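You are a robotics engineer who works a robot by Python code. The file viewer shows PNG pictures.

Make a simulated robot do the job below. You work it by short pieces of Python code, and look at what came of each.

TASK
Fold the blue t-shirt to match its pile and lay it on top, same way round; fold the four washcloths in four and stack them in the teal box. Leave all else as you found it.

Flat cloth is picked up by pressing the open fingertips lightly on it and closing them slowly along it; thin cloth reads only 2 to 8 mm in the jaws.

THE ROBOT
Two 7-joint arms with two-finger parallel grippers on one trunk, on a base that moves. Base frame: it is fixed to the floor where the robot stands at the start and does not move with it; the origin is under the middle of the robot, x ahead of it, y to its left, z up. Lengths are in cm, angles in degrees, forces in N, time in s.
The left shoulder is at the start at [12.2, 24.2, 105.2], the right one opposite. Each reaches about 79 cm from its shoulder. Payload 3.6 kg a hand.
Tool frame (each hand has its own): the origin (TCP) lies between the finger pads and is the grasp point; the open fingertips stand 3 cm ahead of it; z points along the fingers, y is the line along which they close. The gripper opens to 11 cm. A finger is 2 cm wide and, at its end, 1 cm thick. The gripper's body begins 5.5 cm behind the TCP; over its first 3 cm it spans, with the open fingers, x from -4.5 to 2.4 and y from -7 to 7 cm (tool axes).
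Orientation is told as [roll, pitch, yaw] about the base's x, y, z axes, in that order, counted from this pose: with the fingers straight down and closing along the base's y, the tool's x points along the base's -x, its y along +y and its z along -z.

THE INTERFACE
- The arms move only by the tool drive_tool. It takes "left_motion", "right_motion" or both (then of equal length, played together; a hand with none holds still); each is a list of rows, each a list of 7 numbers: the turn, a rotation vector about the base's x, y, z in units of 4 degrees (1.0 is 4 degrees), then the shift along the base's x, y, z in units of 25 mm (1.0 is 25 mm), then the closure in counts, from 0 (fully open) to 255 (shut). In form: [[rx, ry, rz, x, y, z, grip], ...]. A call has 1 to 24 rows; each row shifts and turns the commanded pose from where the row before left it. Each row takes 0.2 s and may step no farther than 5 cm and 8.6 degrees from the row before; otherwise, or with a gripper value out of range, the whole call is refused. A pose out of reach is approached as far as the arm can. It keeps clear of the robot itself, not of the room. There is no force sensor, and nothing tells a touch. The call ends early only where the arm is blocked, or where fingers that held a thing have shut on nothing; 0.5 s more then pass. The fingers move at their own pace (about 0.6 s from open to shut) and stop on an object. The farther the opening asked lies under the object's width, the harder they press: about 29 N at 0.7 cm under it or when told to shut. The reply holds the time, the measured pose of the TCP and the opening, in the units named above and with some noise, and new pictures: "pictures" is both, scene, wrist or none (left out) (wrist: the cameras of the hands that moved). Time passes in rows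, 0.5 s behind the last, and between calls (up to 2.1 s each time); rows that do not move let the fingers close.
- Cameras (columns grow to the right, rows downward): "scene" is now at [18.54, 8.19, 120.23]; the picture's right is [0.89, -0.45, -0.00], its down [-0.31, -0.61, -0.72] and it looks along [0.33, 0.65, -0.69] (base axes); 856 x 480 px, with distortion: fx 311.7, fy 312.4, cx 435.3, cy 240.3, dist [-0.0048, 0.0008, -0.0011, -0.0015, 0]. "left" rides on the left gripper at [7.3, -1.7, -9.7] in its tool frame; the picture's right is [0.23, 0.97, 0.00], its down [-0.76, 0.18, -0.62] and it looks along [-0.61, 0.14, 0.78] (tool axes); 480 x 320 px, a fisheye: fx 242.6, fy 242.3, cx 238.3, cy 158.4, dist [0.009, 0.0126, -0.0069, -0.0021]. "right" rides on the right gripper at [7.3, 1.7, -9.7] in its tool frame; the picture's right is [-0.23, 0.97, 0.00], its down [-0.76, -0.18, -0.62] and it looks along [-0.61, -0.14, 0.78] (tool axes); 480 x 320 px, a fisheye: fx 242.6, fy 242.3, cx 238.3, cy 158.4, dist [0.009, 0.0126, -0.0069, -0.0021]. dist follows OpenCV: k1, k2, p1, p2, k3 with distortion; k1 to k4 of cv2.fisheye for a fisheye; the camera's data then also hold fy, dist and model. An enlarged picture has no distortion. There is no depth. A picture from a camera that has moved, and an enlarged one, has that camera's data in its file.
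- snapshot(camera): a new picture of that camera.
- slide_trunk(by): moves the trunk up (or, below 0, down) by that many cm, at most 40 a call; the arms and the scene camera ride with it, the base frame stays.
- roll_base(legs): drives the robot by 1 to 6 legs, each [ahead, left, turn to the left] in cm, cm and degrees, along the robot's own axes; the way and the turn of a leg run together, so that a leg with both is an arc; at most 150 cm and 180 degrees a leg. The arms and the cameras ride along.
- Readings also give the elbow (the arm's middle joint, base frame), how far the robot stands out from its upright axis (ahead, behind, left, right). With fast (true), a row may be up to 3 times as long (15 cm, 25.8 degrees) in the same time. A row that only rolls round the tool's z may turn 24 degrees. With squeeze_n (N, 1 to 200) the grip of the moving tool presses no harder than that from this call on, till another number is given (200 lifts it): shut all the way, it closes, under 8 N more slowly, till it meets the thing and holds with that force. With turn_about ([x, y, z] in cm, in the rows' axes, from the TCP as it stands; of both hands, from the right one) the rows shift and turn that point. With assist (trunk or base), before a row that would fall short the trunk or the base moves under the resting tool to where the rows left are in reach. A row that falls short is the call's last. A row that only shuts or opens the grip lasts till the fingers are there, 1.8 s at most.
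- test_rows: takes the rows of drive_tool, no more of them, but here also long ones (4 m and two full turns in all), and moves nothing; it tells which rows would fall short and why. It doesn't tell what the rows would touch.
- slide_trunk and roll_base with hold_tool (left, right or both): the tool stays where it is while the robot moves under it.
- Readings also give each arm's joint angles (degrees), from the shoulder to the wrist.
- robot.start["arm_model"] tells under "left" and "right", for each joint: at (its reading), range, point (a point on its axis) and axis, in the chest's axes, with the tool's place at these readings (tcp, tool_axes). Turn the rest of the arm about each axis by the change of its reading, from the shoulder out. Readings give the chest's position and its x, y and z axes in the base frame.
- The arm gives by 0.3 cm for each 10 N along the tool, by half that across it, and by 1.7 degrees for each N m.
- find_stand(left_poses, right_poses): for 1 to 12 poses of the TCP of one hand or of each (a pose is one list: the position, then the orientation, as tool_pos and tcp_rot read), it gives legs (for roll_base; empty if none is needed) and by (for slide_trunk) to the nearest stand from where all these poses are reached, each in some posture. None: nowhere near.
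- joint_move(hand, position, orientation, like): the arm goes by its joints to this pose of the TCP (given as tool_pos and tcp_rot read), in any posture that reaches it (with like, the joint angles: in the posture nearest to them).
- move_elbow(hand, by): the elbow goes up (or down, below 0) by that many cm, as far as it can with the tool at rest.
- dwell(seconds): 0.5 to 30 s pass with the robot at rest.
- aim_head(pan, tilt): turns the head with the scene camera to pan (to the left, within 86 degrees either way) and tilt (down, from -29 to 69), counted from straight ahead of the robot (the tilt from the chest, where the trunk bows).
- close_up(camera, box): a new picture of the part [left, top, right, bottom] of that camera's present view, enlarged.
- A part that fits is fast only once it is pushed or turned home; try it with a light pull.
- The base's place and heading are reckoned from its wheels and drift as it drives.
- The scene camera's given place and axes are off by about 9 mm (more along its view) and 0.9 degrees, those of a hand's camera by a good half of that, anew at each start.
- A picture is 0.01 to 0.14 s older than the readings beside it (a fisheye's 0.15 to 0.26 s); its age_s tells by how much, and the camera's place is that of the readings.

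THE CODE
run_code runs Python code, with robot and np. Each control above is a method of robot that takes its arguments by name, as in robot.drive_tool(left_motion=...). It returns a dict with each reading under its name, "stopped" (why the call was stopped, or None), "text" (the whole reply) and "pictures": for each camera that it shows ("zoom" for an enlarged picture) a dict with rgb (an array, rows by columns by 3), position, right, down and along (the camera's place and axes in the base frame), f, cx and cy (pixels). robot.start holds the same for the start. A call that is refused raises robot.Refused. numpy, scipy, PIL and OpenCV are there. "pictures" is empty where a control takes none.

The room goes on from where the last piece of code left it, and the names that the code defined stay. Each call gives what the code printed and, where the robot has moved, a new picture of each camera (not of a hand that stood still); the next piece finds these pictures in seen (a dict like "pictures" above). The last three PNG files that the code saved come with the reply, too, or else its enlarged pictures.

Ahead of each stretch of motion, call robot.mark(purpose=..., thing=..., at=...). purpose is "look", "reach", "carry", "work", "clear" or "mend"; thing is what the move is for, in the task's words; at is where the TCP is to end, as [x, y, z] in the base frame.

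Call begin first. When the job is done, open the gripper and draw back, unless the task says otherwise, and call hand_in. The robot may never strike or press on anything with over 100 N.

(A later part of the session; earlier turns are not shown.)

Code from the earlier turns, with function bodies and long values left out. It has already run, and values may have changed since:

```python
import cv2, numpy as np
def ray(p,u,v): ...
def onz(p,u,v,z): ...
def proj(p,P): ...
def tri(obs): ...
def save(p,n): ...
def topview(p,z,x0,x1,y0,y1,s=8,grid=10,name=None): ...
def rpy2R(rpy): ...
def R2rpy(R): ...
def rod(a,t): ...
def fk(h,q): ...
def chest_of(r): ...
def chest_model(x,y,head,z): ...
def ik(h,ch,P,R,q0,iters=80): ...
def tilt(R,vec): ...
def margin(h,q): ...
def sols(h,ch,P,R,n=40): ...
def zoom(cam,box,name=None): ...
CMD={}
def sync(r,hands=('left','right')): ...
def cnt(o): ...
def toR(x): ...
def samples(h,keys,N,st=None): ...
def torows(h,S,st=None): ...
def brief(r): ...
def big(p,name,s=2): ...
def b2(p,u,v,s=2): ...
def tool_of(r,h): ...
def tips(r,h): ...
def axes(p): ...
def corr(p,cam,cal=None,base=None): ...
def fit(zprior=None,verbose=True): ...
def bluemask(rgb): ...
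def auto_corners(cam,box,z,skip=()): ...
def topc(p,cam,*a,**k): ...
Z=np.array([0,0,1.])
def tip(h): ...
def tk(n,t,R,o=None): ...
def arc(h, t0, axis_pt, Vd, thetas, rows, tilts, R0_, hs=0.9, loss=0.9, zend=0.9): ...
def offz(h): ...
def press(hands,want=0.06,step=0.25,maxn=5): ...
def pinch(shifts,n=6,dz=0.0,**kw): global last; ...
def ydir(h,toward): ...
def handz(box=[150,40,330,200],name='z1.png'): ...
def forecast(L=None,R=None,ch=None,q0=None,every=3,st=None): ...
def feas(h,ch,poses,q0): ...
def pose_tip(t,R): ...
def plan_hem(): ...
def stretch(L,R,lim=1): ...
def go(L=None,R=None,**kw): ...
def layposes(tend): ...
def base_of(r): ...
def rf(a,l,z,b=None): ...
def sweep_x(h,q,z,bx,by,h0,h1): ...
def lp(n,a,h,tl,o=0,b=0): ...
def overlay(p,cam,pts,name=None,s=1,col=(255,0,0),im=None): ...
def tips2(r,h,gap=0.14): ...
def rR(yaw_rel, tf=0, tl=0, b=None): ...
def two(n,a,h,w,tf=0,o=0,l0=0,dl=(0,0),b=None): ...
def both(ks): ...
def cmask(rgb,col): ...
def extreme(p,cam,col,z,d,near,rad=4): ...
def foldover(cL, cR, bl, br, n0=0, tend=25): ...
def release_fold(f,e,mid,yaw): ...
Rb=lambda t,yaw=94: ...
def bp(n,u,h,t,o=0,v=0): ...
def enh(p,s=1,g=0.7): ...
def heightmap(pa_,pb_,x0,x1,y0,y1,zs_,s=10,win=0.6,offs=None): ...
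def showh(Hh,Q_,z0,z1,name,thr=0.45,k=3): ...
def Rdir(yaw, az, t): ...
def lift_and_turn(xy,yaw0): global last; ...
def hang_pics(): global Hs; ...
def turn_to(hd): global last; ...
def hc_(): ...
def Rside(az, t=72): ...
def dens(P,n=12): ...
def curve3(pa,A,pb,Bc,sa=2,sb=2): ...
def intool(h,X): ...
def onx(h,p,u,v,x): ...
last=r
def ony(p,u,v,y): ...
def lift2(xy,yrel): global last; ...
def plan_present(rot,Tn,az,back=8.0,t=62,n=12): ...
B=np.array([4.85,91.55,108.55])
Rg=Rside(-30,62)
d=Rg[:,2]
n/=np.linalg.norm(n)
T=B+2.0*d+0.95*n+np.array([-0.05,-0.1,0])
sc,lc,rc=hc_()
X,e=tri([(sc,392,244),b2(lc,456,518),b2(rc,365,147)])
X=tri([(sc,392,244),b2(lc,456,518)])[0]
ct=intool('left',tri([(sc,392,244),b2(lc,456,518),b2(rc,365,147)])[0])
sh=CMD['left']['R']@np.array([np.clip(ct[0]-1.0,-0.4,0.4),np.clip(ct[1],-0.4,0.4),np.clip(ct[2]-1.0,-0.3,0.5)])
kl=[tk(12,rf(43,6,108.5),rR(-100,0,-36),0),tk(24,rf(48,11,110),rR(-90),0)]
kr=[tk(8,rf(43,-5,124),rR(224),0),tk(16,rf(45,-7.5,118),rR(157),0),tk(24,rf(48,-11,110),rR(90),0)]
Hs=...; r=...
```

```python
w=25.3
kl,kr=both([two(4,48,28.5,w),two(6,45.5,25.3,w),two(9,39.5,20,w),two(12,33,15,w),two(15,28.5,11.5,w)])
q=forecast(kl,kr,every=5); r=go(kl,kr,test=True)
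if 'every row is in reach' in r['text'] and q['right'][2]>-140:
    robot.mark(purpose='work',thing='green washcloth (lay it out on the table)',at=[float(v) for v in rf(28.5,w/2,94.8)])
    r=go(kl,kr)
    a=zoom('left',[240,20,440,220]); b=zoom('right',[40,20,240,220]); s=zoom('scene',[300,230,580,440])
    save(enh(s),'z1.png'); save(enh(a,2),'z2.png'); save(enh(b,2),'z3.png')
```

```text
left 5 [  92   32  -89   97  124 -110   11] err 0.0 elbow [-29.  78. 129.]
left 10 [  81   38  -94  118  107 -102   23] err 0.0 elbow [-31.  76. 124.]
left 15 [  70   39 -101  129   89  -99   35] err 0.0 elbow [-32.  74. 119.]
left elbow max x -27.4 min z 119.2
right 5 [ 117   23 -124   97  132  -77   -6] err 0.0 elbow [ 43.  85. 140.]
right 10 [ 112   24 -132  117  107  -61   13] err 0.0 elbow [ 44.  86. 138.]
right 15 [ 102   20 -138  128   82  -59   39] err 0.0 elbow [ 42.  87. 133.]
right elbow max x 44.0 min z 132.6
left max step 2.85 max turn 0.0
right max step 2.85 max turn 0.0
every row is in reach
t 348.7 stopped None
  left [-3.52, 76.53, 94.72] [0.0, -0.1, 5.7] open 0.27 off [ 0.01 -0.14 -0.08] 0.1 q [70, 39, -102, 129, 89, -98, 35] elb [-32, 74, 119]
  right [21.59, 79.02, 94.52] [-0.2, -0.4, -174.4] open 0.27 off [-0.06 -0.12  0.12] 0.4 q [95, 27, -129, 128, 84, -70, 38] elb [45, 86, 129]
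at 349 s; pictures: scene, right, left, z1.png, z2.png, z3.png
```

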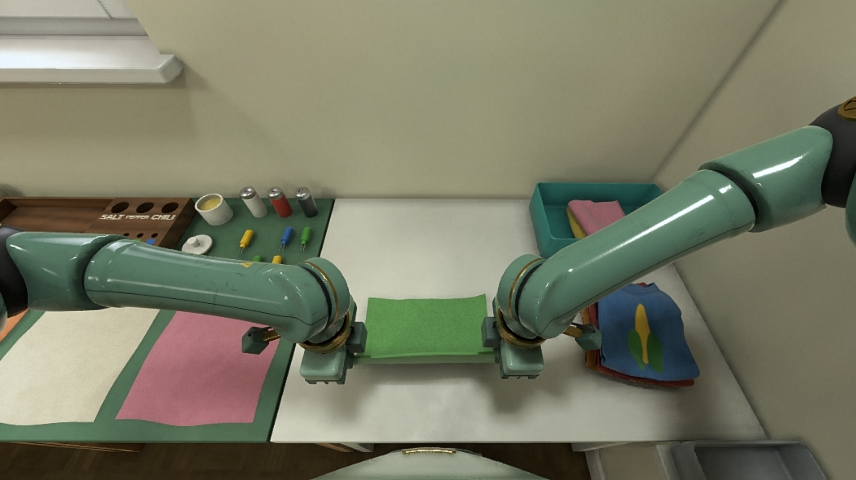

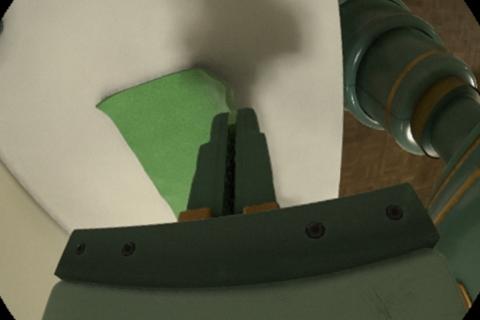

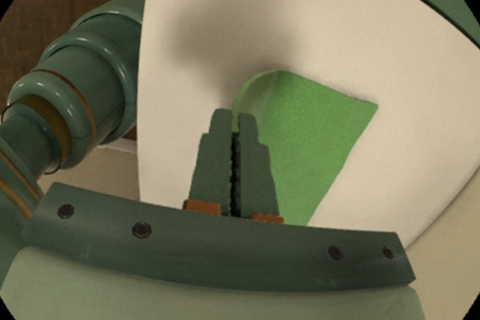

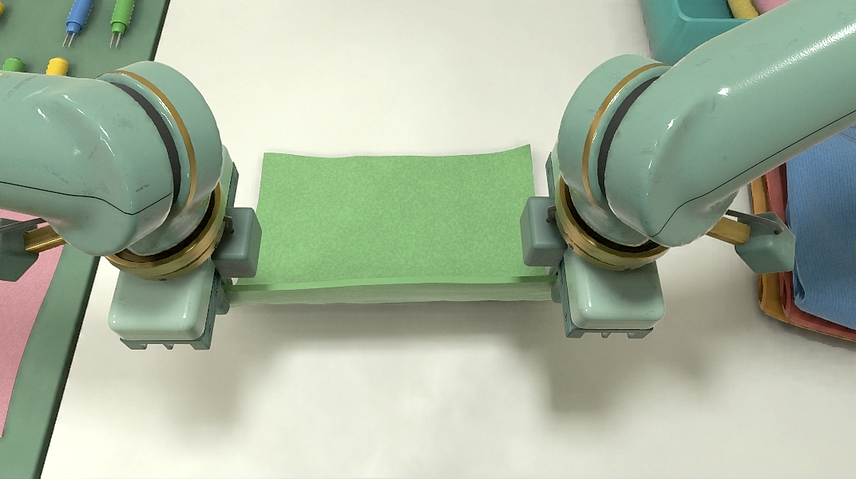

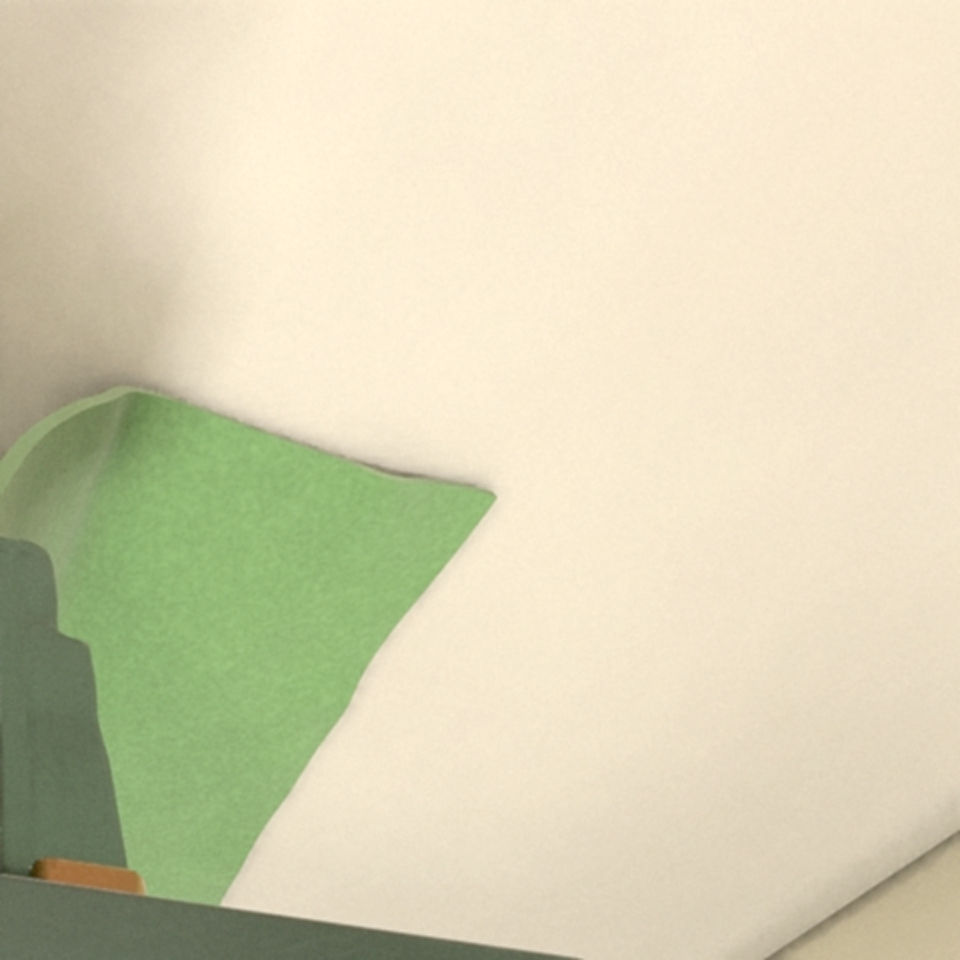

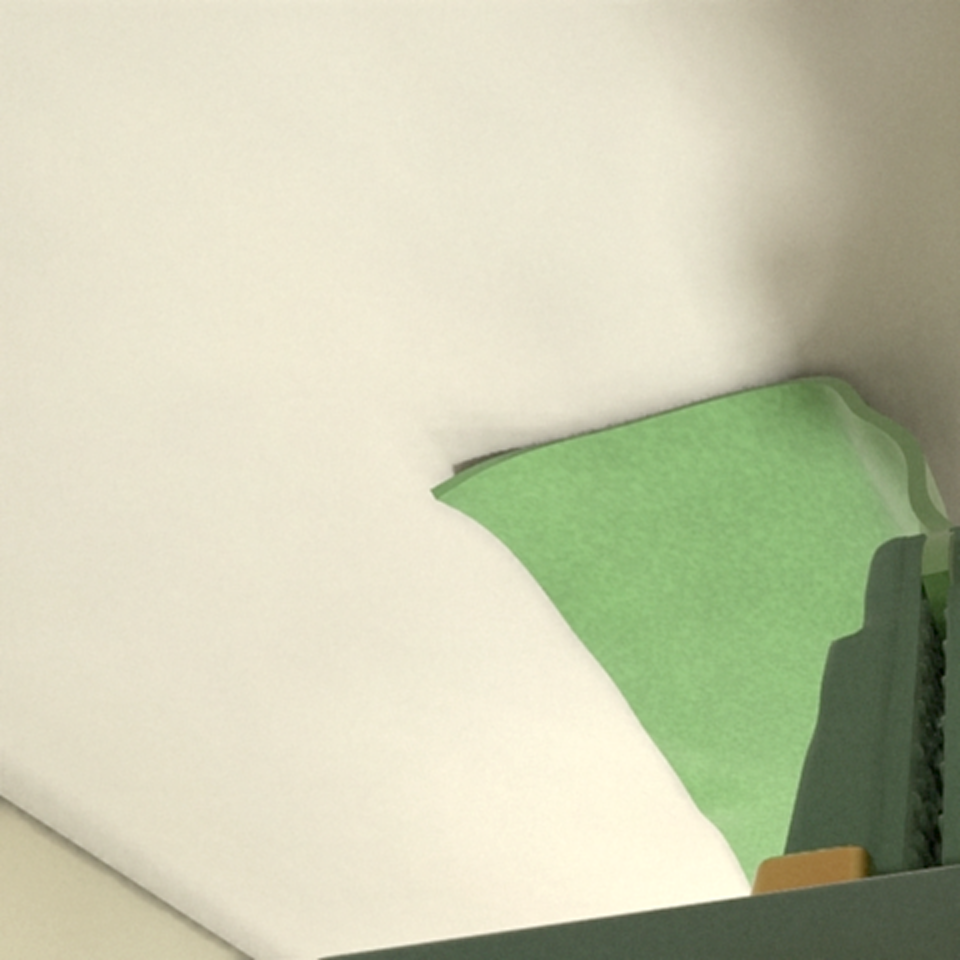

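```python
F_=rf(1,0,0)-rf(0,0,0); L_=rf(0,1,0)-rf(0,0,0); s_=corr(s,'scene')
cL=onz(*b2(corr(a,'left'),496,497),80.6); cR=onz(*b2(corr(b,'right'),434,495),81.0); print(cL,cR,np.linalg.norm(cL-cR))
print('scene',onz(s_,264,153,80.35),onz(s_,529,145,81.0),[np.round(onz(s_,u,v,80.35),1) for u,v in [(330,158),(400,156),(470,155)]], tri([(s_,529,145),b2(corr(b,'right'),434,495)]))
print('left edge',[np.round(onz(*b2(corr(a,'left'),u,v),80.6),1) for u,v in [(400,477),(300,443),(180,400),(380,650),(300,780)]])
print('right edge',[np.round(onz(*b2(corr(b,'right'),u,v),80.2),1) for u,v in [(520,455),(650,420),(790,383),(520,565),(610,680),(720,835)]])
```

```text
[-5.65 93.43 80.6 ] [20.25 96.47 81.  ] 26.07712823633599
scene [-6.   93.53 80.35] [20.18 96.39 81.  ] [array([ 0.6, 93.6, 80.4]), array([ 7.5, 94.4, 80.4]), array([14.4, 95.1, 80.4])] (array([20.21, 96.47, 80.94]), [0.05, 0.05])
left edge [array([-5.2, 90. , 80.6]), array([-5.2, 86.4, 80.6]), array([-5.2, 82.2, 80.6]), array([ 0.8, 93.5, 80.6]), array([ 7.8, 94.4, 80.6])]
right edge [array([20.8, 93.5, 80.2]), array([21.4, 88.8, 80.2]), array([21.8, 84.1, 80.2]), array([16.9, 95.6, 80.2]), array([11.3, 94.8, 80.2]), array([ 1. , 93.8, 80.2])]
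at 349 s; pictures: none, as the robot has not moved
```

```python
cR2=np.array([20.45,96.2,80.2]); cL2=np.array([-5.75,93.3,80.6])
kl,kr,fF,fE=foldover(cL2,cR2,(0.55,2.0),(0.85,1.6))
q=forecast(kl,kr,every=15); r=go(kl,kr,test=True)
if 'every row is in reach' in r['text']:
    robot.mark(purpose='work',thing='green washcloth (first fold)',at=[float(v) for v in kl[-1][1]])
    r=go(kl,kr)
    a=zoom('left',[160,30,340,210]); b=zoom('right',[140,30,320,210]); s=zoom('scene',[320,240,540,400])
    save(enh(s),'z1.png'); save(enh(a,2),'z2.png'); save(enh(b,2),'z3.png')
```

```text
left 11 [  64   13  -92   49  121 -101  -21] err 0.0 elbow [-19.  78. 115.]
left elbow max x -18.8 min z 114.7
right 11 [  72    5 -117   42  139  -90  -32] err 0.0 elbow [ 34.  85. 118.]
right elbow max x 45.1 min z 117.6
left max step 2.89 max turn 3.3
right max step 2.89 max turn 3.3
every row is in reach
t 351.8 stopped None
  left [-5.07, 92.59, 84.5] [-25.0, 0.0, 6.2] open 0.27 off [ 0.05 -0.04 -0.02] 0.1 q [64, 13, -92, 50, 120, -102, -21] elb [-19, 78, 115]
  right [19.58, 95.74, 84.19] [24.7, 0.2, -173.7] open 0.27 off [-0.06 -0.04  0.07] 0.4 q [72, 6, -115, 43, 137, -90, -30] elb [34, 85, 118]
at 352 s; pictures: scene, right, left, z1.png, z2.png, z3.png
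```

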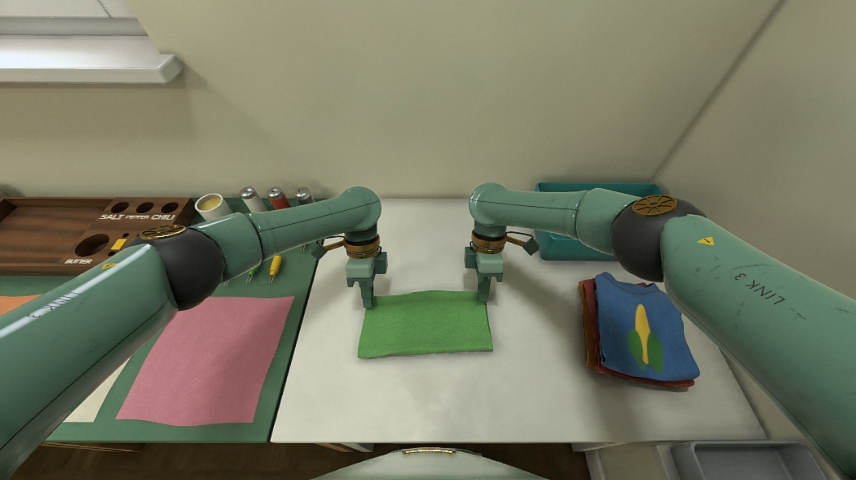

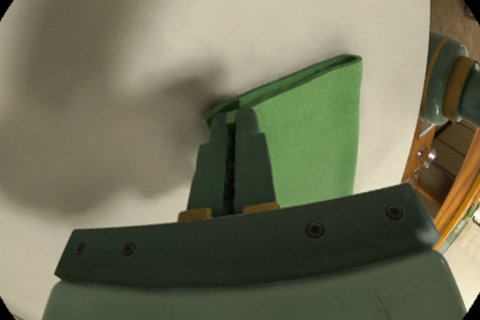

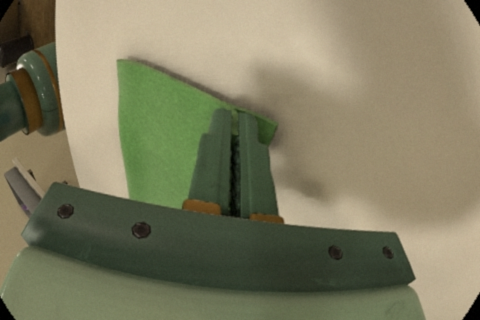

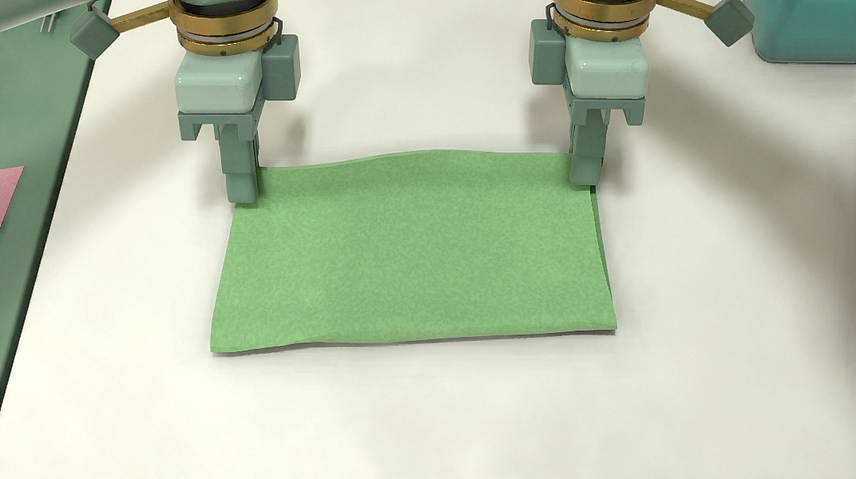

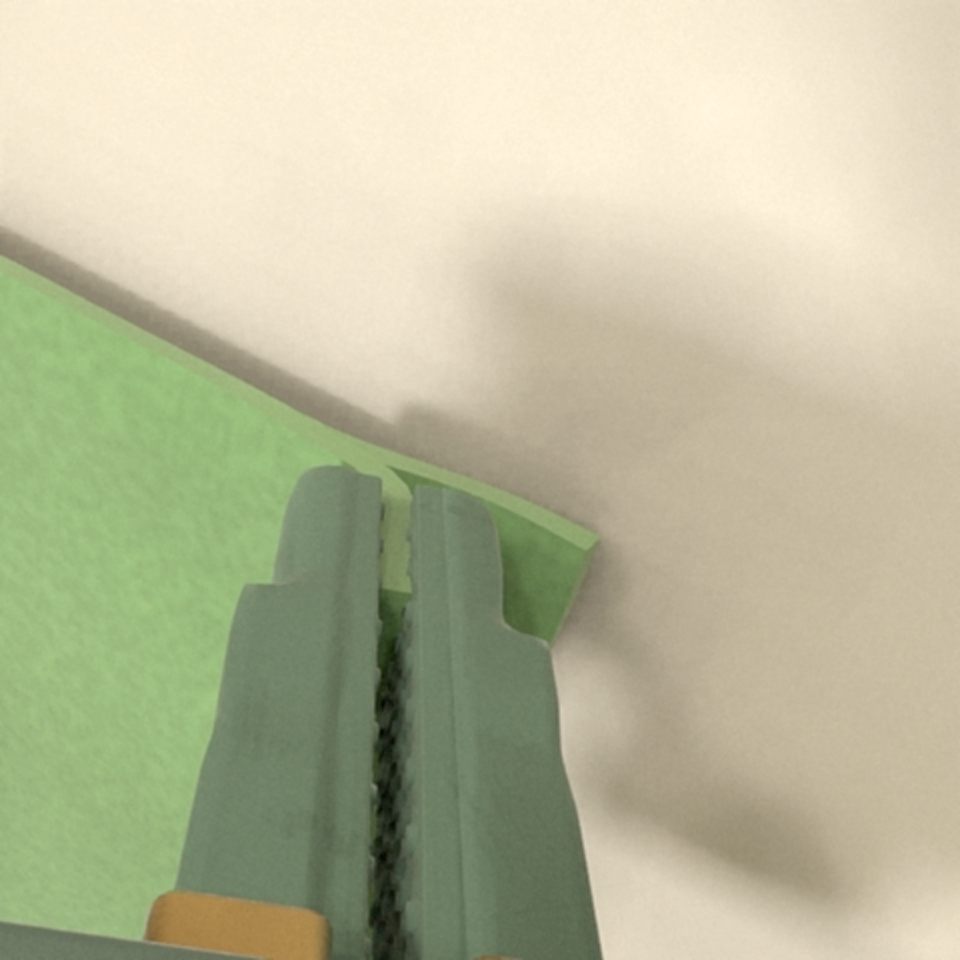

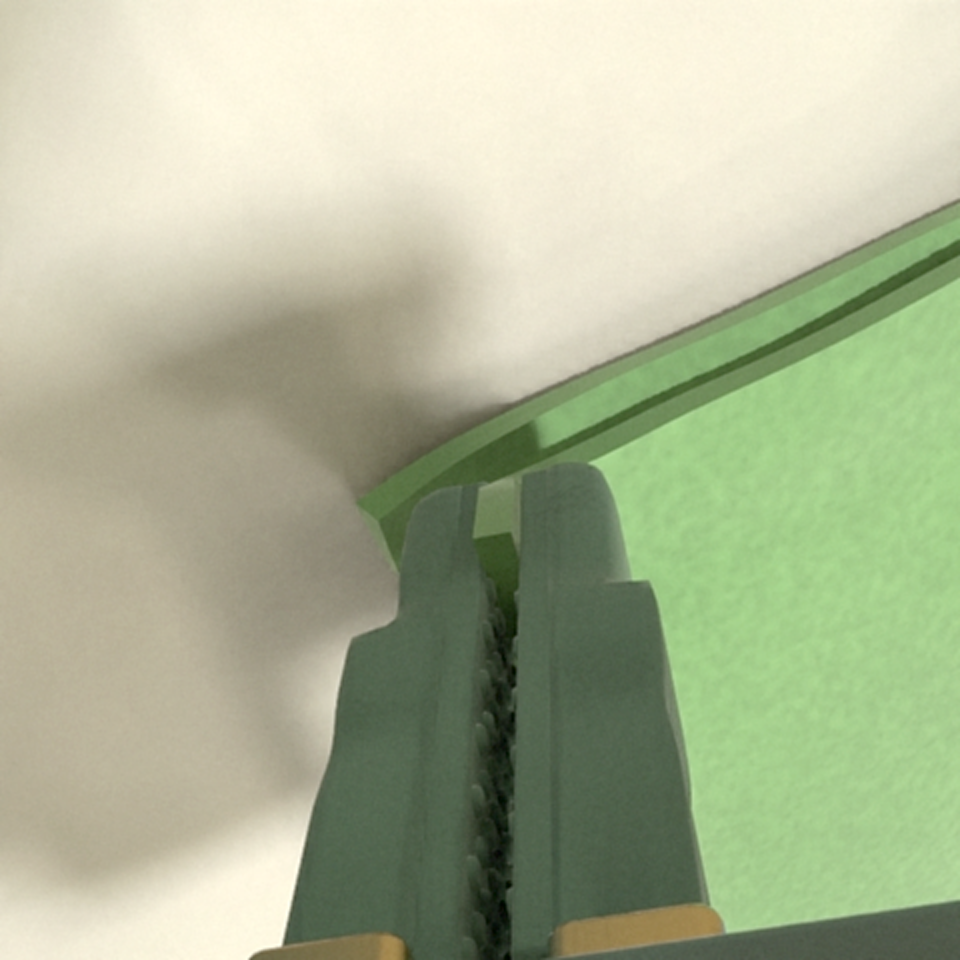

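```python
s_=corr(s,'scene'); n1,n2=onz(s_,211,350,80.8),onz(s_,616,327,80.8); print(n1,n2,onz(s_,420,338,80.8),np.degrees(np.arctan2(*(n2-n1)[1::-1])))
yawS=np.degrees(np.arctan2(fF[1],fF[0])); print(yawS)
mid=(cL2+cR2)/2-5.5*fF-1.0*fE; mid[2]=80.6; print(mid)
kl,kr=release_fold(fF,fE,mid,yawS)
kl[-1]=tk(17,mid+6*Z,rpy2R([0,0,yawS]),10.2)
q=forecast(kl,kr,every=17); r=go(kl,kr,test=True)
if 'every row is in reach' in r['text']:
    robot.mark(purpose='reach',thing='green washcloth (middle of the folded strip)',at=[float(v) for v in kl[-1][1]])
    r=go(kl,kr)
    pl=zoom('left',[70,0,430,200]); s=zoom('scene',[320,240,540,400]); b=zoom('right',[200,20,400,220])
    save(enh(s),'z1.png'); save(enh(b,2),'z2.png'); topc(pl,'left',81.0,-10,26,76,102,s=26,grid=2,name='z3.png')
```

```text
[-5.13 80.23 80.8 ] [21.77 84.11 80.8 ] [ 8.65 82.23 80.8 ] 8.218470962399845
96.31618848819684
[ 8.95 89.39 80.6 ]
left 17 [  70    9 -101   84   94  -89  108] err 0.0 elbow [-17.  80. 117.]
left elbow max x -17.0 min z 114.7
right 17 [ 112   30 -131  122  106  -65   59] err 0.0 elbow [ 47.  85. 137.]
right elbow max x 47.1 min z 117.4
left max step 2.76 max turn 8.3
right max step 2.55 max turn 6.5
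every row is in reach
t 356.0 stopped None
  left [9.0, 89.36, 89.5] [0.2, -0.1, 96.5] open 10.22 off [ 0.05 -0.03 -0.1 ] 0.3 q [70, 9, -100, 84, 93, -90, 108] elb [-17, 80, 117]
  right [23.18, 86.76, 102.07] [0.0, 0.0, 140.4] open 2.98 off [-0.08 -0.07  0.07] 0.2 q [110, 32, -127, 122, 106, -69, 60] elb [48, 85, 136]
at 356 s; pictures: scene, right, left, z1.png, z2.png, z3.png
```

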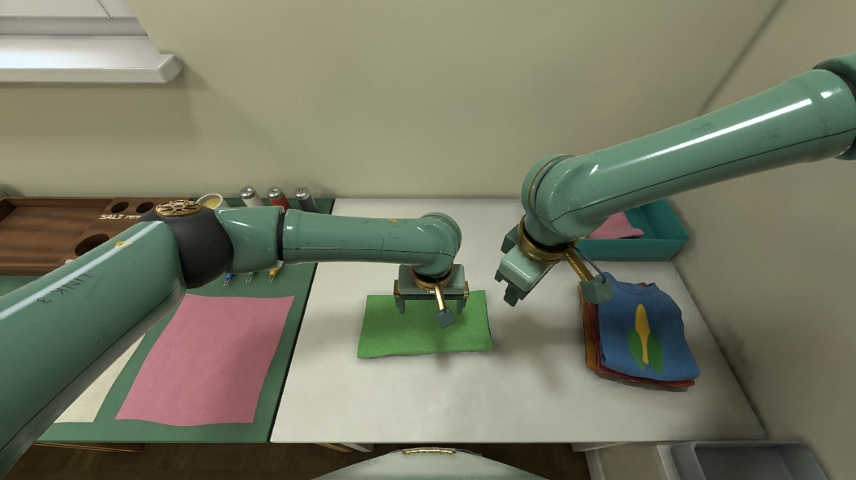

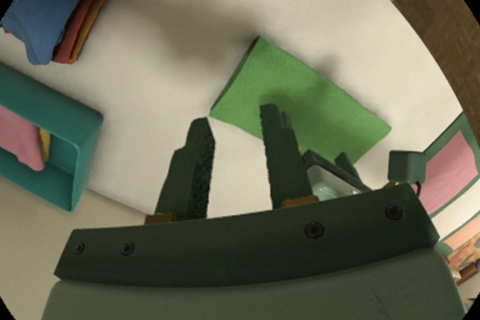

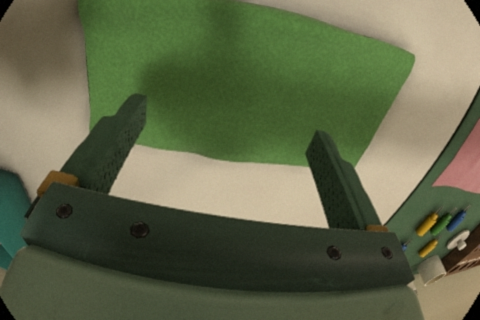

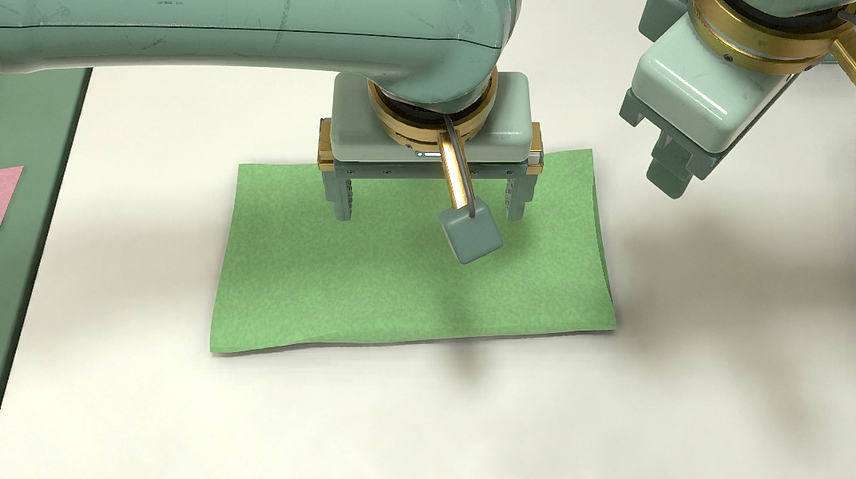

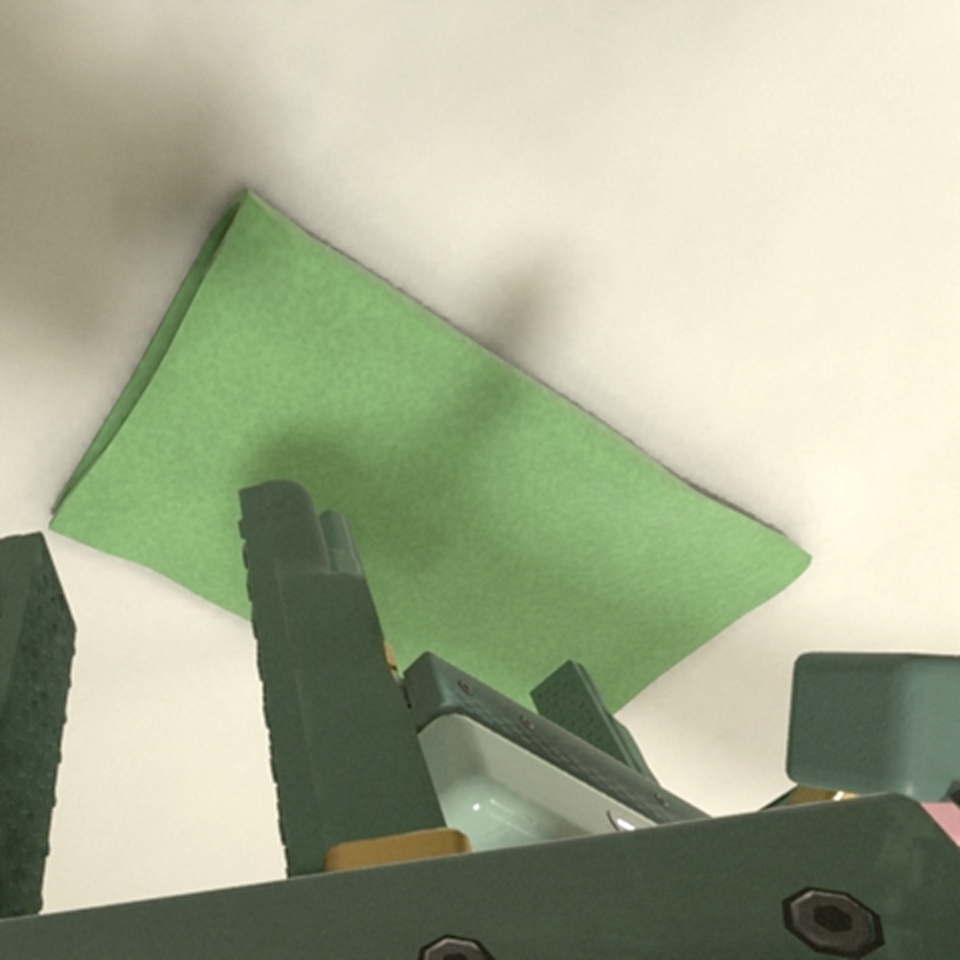

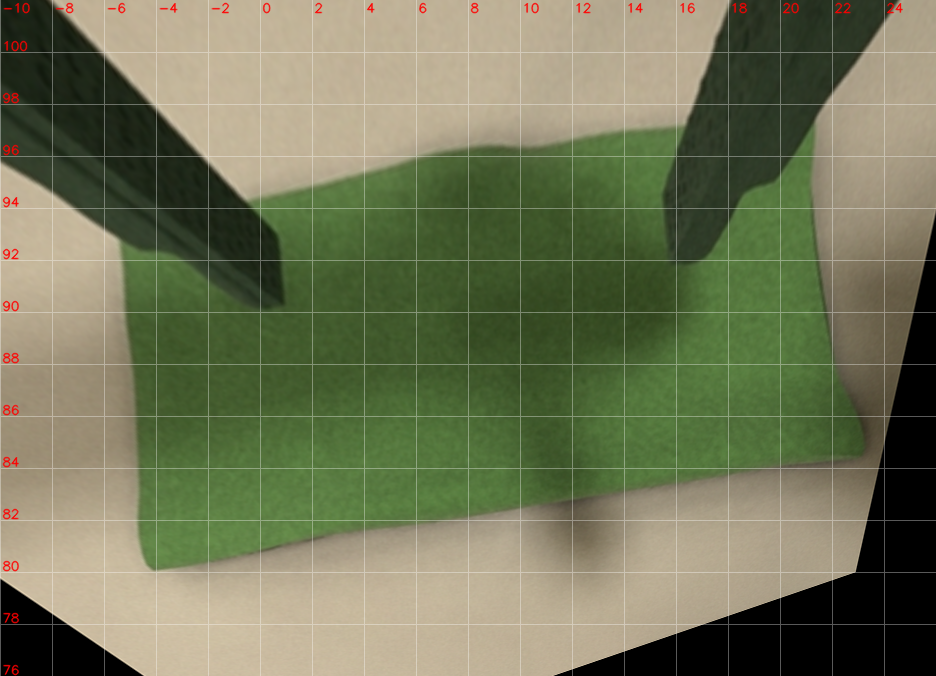

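```python
G=np.array([9.15,90.1,80.8]); Rg=rpy2R([0,0,97.5])
r=go([tk(3,G+1.0*Z,Rg,10.2),tk(5,G,Rg,10.2)],None)
print(offz('left'))
press(['left'],want=0.06,step=0.15,maxn=2)
r=pinch({'left':[0,0,0]},n=10)
s0=zoom('scene',[320,240,540,400]); save(enh(s0),'z1.png')
if 0.85<r['left_opening']<1.35:
    t0=tip('left')
    robot.mark(purpose='work',thing='green washcloth (second fold)',at=[float(v) for v in t0+19.5*Z])
    r=go([tk(3,t0+3*Z,Rg,0),tk(10,t0+16.5*Z,Rg,0)],None)
    s=zoom('scene',[370,220,510,360]); b=zoom('right',[230,60,430,260])
    save(enh(s,1),'z2.png'); save(enh(b,2),'z3.png')
```

```text
t 357.3 stopped None
  left [9.17, 90.02, 83.94] [-0.3, 0.1, 97.4] open 10.22 off [ 0.02 -0.08  0.14] 0.3 q [63, 6, -100, 73, 87, -83, 101] elb [-15, 78, 114]
  right [23.16, 86.74, 102.07] [0.0, 0.0, 140.5] open 2.98 off [-0.1  -0.09  0.07] 0.1 q [110, 32, -127, 122, 106, -69, 60] elb [48, 85, 136]
0.14000000000000057
t 361.7 stopped None
  left [9.29, 90.0, 84.02] [0.1, -0.2, 97.4] open 1.29 off [ 0.14 -0.1   0.22] 0.2 q [63, 5, -100, 73, 87, -84, 101] elb [-15, 78, 114]
  right [23.23, 86.72, 102.04] [0.0, 0.0, 140.5] open 2.98 off [-0.03 -0.11  0.04] 0.1 q [110, 32, -127, 122, 106, -69, 60] elb [48, 85, 136]
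t 364.1 stopped None
  left [9.2, 90.01, 100.25] [0.1, 0.0, 97.4] open 1.16 off [ 0.05 -0.09 -0.05] 0.1 q [83, 11, -97, 94, 109, -98, 117] elb [-18, 82, 124]
  right [23.21, 86.78, 102.02] [0.1, 0.0, 140.5] open 2.98 off [-0.05 -0.05  0.02] 0.1 q [110, 32, -127, 122, 106, -69, 60] elb [48, 85, 136]
at 364 s; pictures: scene, left, z1.png, z2.png, z3.png
```

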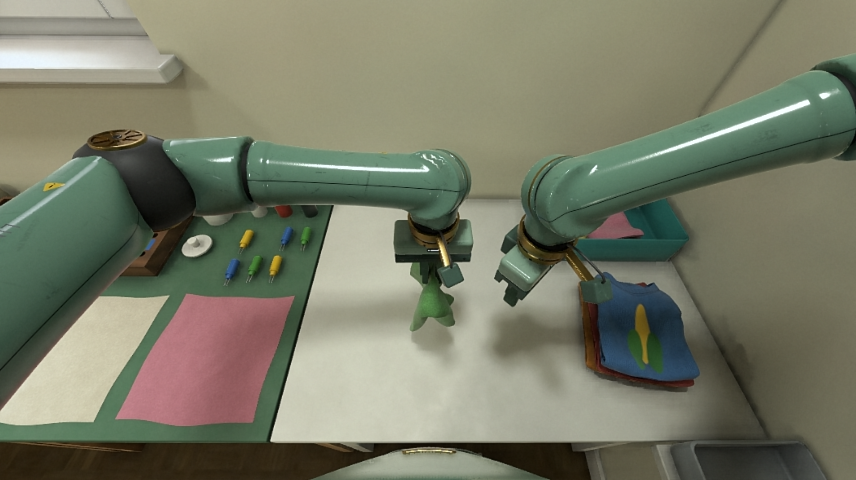

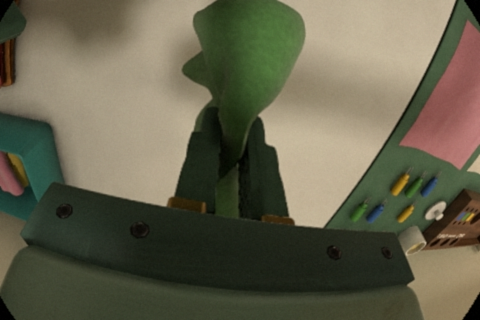

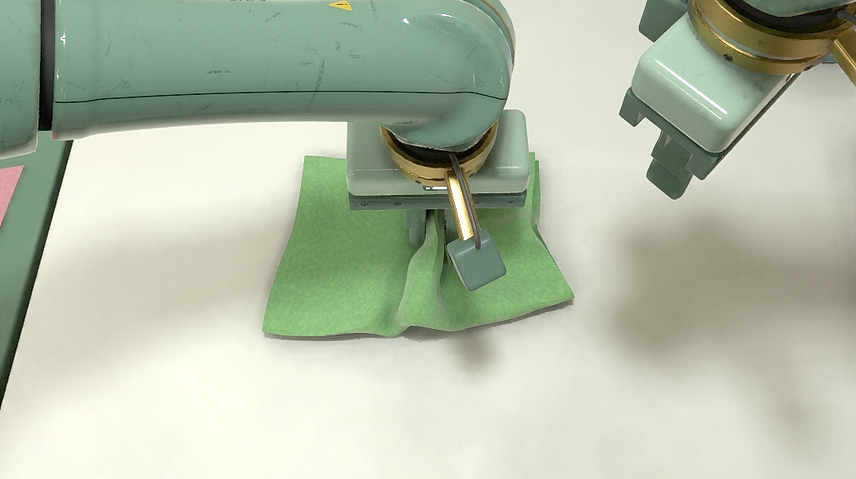

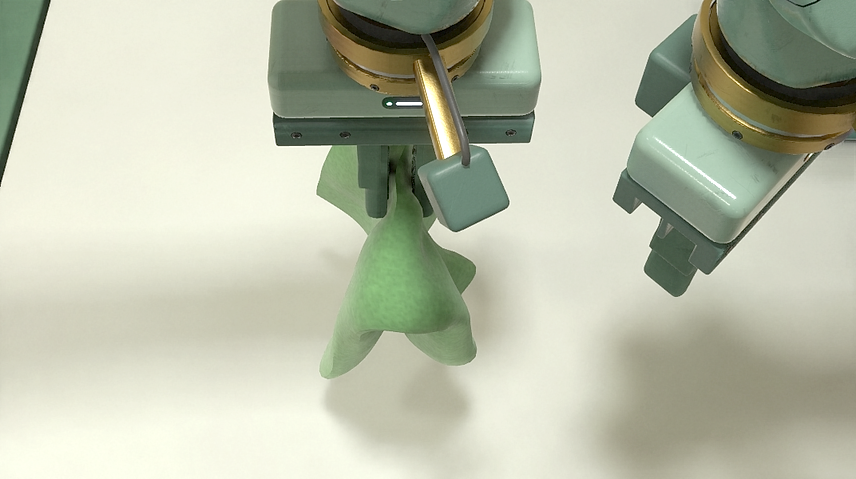

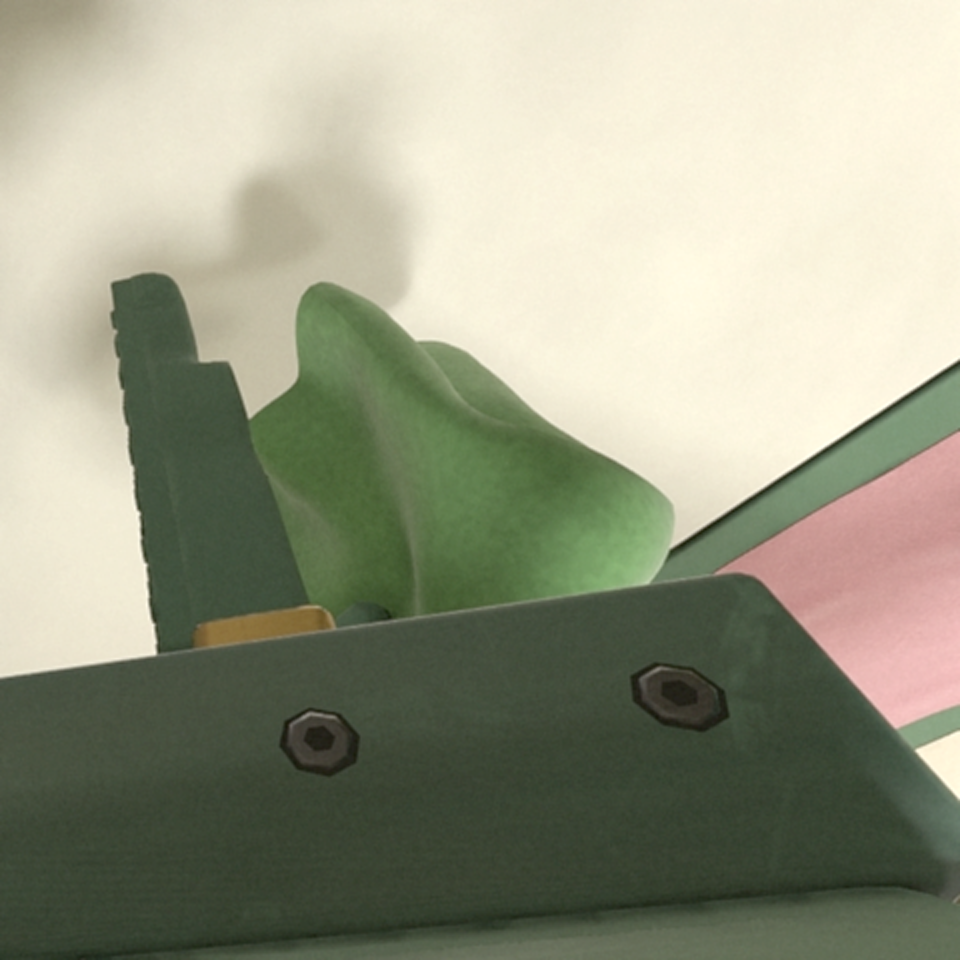

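```python
s=zoom('scene',[395,250,475,340]); a=zoom('left',[130,0,350,230]); save(enh(s,2),'z1.png'); save(enh(a,2),'z2.png')
im=enh(s0)[190:350,340:520]; save(cv2.resize(im,None,fx=5,fy=5,interpolation=cv2.INTER_CUBIC),'z3.png')
```

```text
at 366 s; pictures: z1.png, z2.png, z3.png
```

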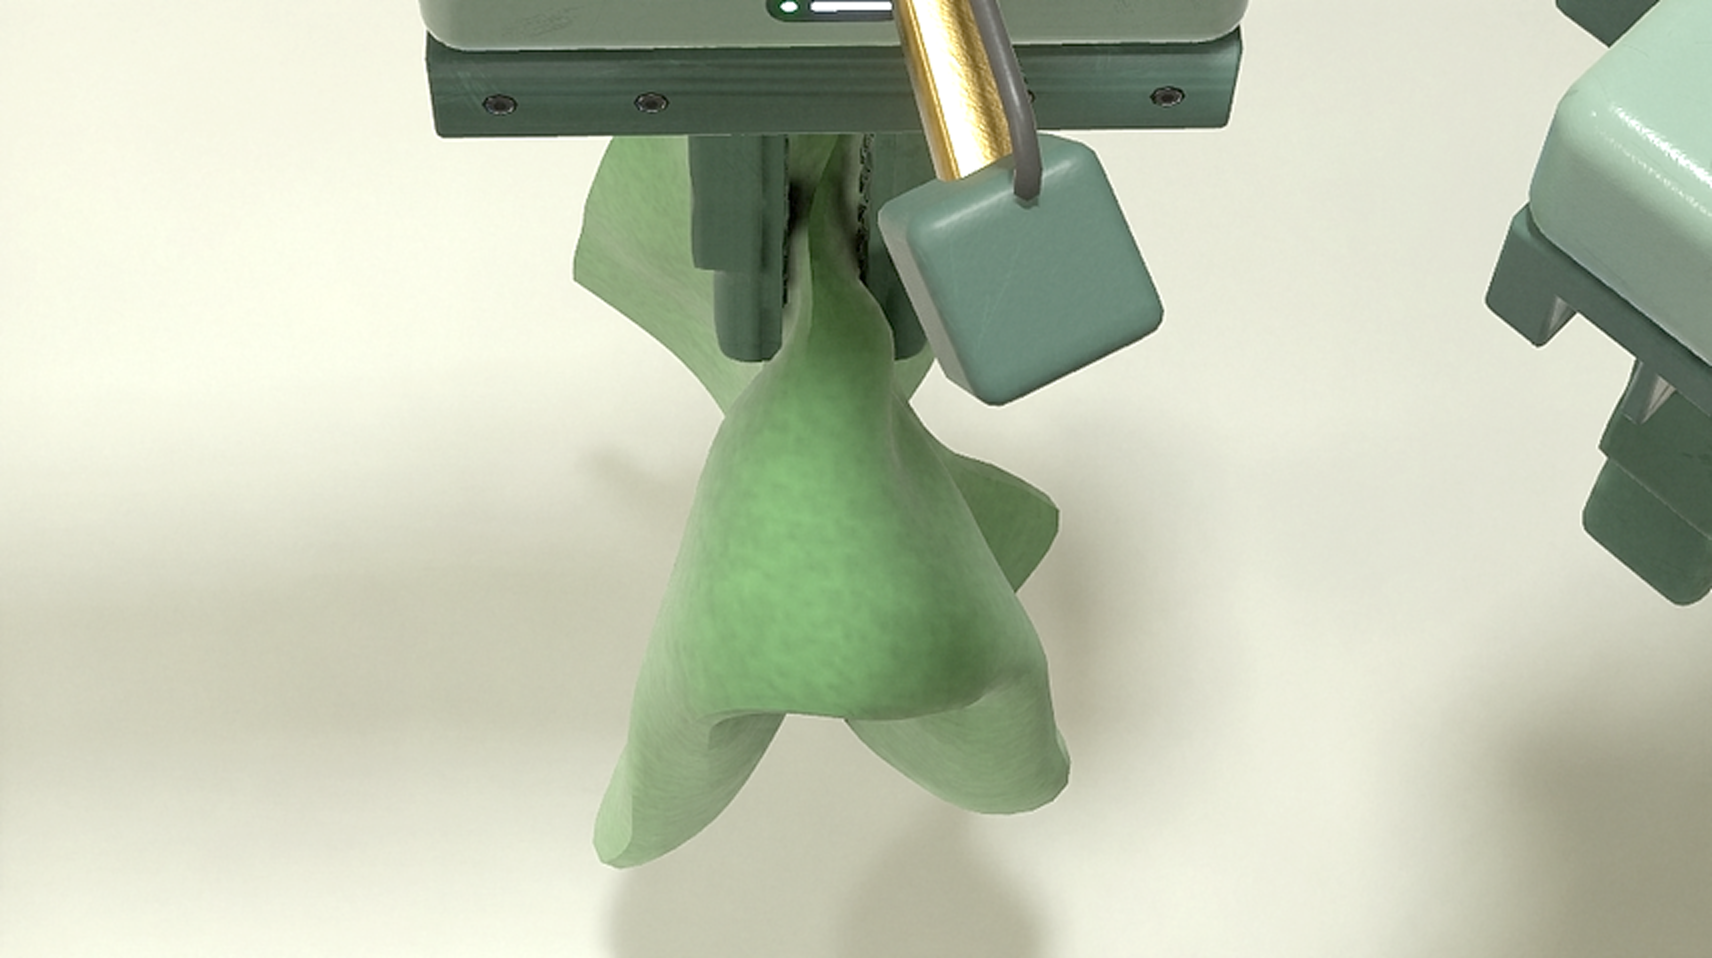

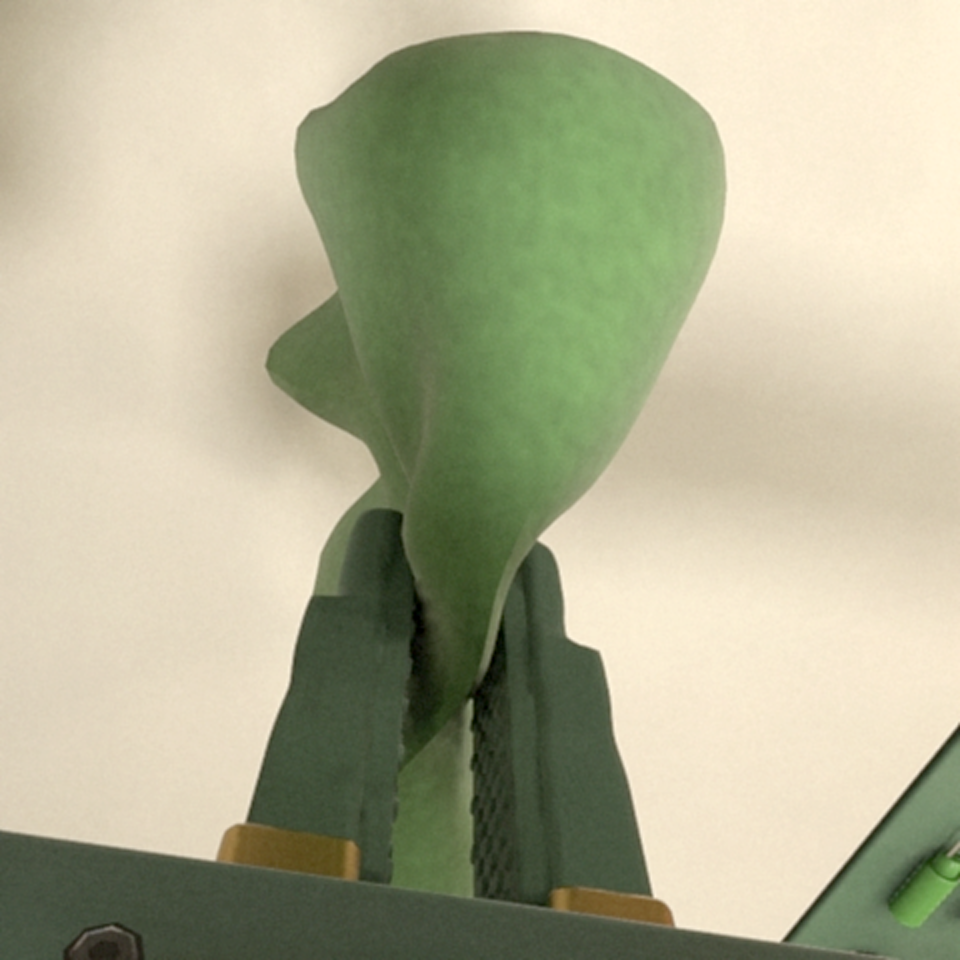

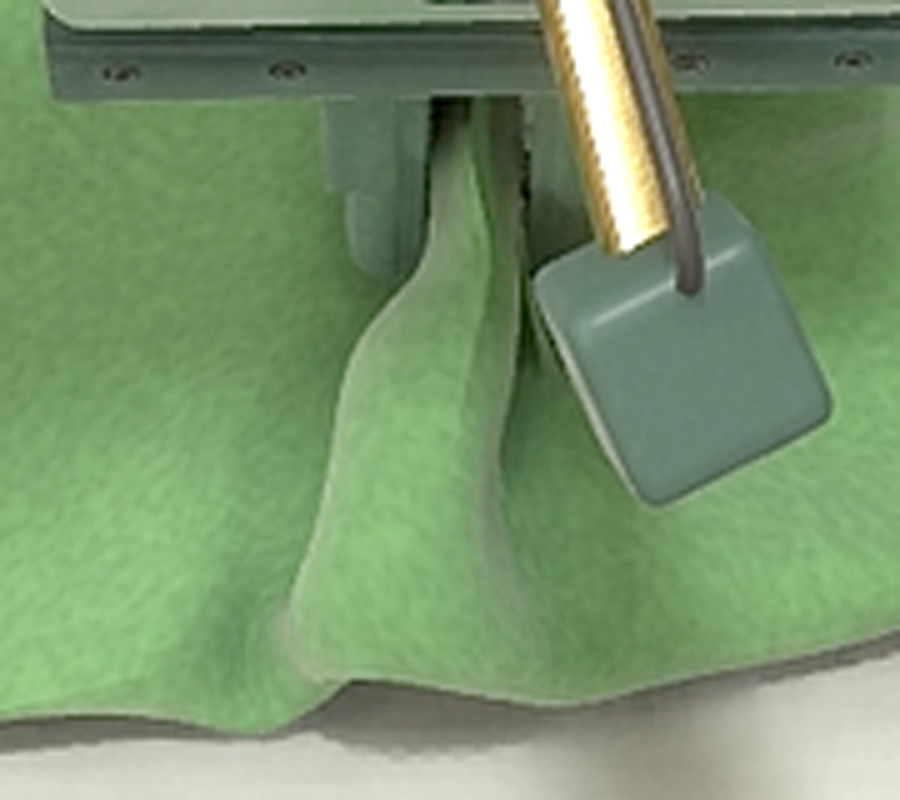

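```python
s_,b_,a_=corr(s,'scene'),corr(b,'right'),corr(a,'left'); T=tip('left'); Rl=CMD['left']['R']
def rel(X): 
    v=Rl.T@(X-T); return np.round([-v[1],-v[0],-v[2]],1)
for nm,o in (('-x end',[b2(s_,615,865),b2(b_,440,342)]),('+x end',[b2(s_,1030,808),b2(b_,322,283)]),('nose',[b2(s_,830,690),b2(b_,672,520)]),('nose2',[b2(s_,830,690),b2(a_,520,32)]),('+x pleat',[b2(s_,1058,518),b2(a_,266,365)])):
    X,e=tri(o); print(nm,rel(X),e)
kl=[tk(10,rf(46,22,114),rR(15),0)]; kr=[(10,rf(32,-3,110),rR(20),3.0)]
q=forecast(kl,kr,every=5); r=go(kl,kr,test=True)
b0=base_of(last); print(b0, sweep_x('right',q['right'],130.3,b0[0],b0[1],b0[2],20), sweep_x('left',q['left'],130.3,b0[0],b0[1],b0[2],20))
```

```text
-x end [ -4.4  -4.3 -13.7] [0.09, 0.09]
+x end [  3.2  -5.  -10.1] [0.13, 0.13]
nose [-0.4 -7.6  1.2] [0.12, 0.12]
nose2 [ 0.1 -7.4  0.9] [0.54, 0.54]
+x pleat [ 4.  -1.2 -5.6] [0.3, 0.3]
left 5 [  93   31  -94  105  121 -104  115] err 0.0 elbow [-28.  79. 130.]
left 10 [ 103   47  -92  103  135 -114  109] err 0.0 elbow [-35.  73. 134.]
left elbow max x -18.8 min z 124.3
right 5 [ 115   22 -124  123  114  -69   80] err 0.0 elbow [ 42.  85. 140.]
right 10 [ 122   11 -119  120  124  -68   96] err 0.0 elbow [ 36.  85. 144.]
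right elbow max x 47.5 min z 136.4
left max step 4.31 max turn 1.6
right max step 2.22 max turn 3.1
every row is in reach
[11.84 49.54 95.6 ] 61.00508961070613 54.37900322972477
at 366 s; pictures: scene
```

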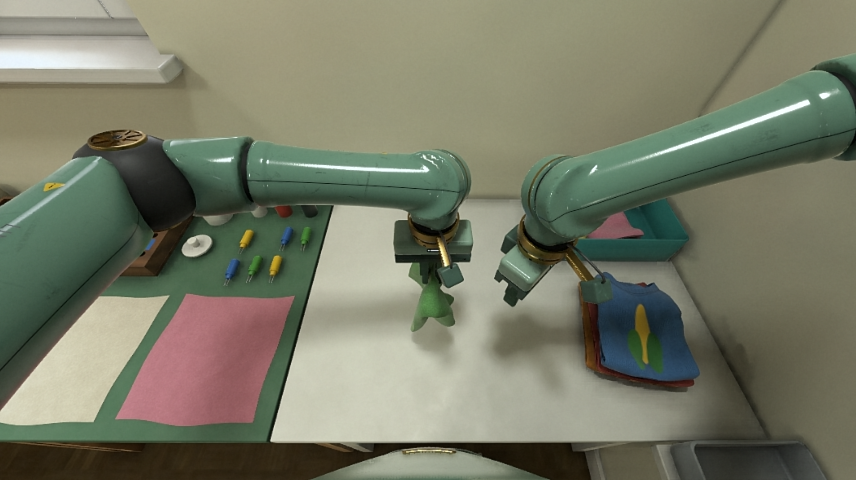

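```python
robot.mark(purpose='carry',thing='green washcloth (to the teal box)',at=[52.0,117.0,92.0])
r=go(kl,kr)
r=robot.roll_base(legs=[[0,0,-69.0]]); last=r; sync(r); print(r['robot x, y, heading'],r['stopped'],r['left_opening'])
r=robot.slide_trunk(by=-10); last=r; sync(r); brief(r); print(chest_of(last)[0])
s=zoom('scene',[90,140,330,330]); a=zoom('left',[250,90,420,250]); g=zoom('scene',[640,260,820,410])
save(enh(s,2),'z1.png'); save(enh(a,2),'z2.png'); save(enh(g,2),'z3.png')
```

```text
t 368.3 stopped None
  left [-14.53, 93.16, 116.97] [0.1, 0.1, 110.1] open 1.16 off [ 0.01 -0.01 -0.03] 0.5 q [104, 47, -93, 103, 135, -114, 109] elb [-35, 73, 134]
  right [11.64, 81.68, 110.1] [-0.3, 0.0, 115.6] open 2.98 off [-0.06 -0.    0.1 ] 0.3 q [122, 10, -119, 120, 124, -68, 96] elb [36, 85, 144]
[12.09, 49.89, 26.0] None 1.14
t 373.4 stopped None
  left [43.49, 89.88, 107.05] [0.2, 0.3, 40.9] open 1.14 off [0. 0. 0.] 0.0 q [116, 48, -103, 109, 136, -106, 108] elb [18, 103, 127]
  right [41.88, 61.35, 100.15] [-0.1, 0.1, 46.0] open 2.98 off [0. 0. 0.] 0.0 q [130, 9, -120, 125, 124, -63, 99] elb [54, 41, 135]
[ 16.46  51.86 120.34]
at 373 s; pictures: scene, right, left, z1.png, z2.png, z3.png
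```

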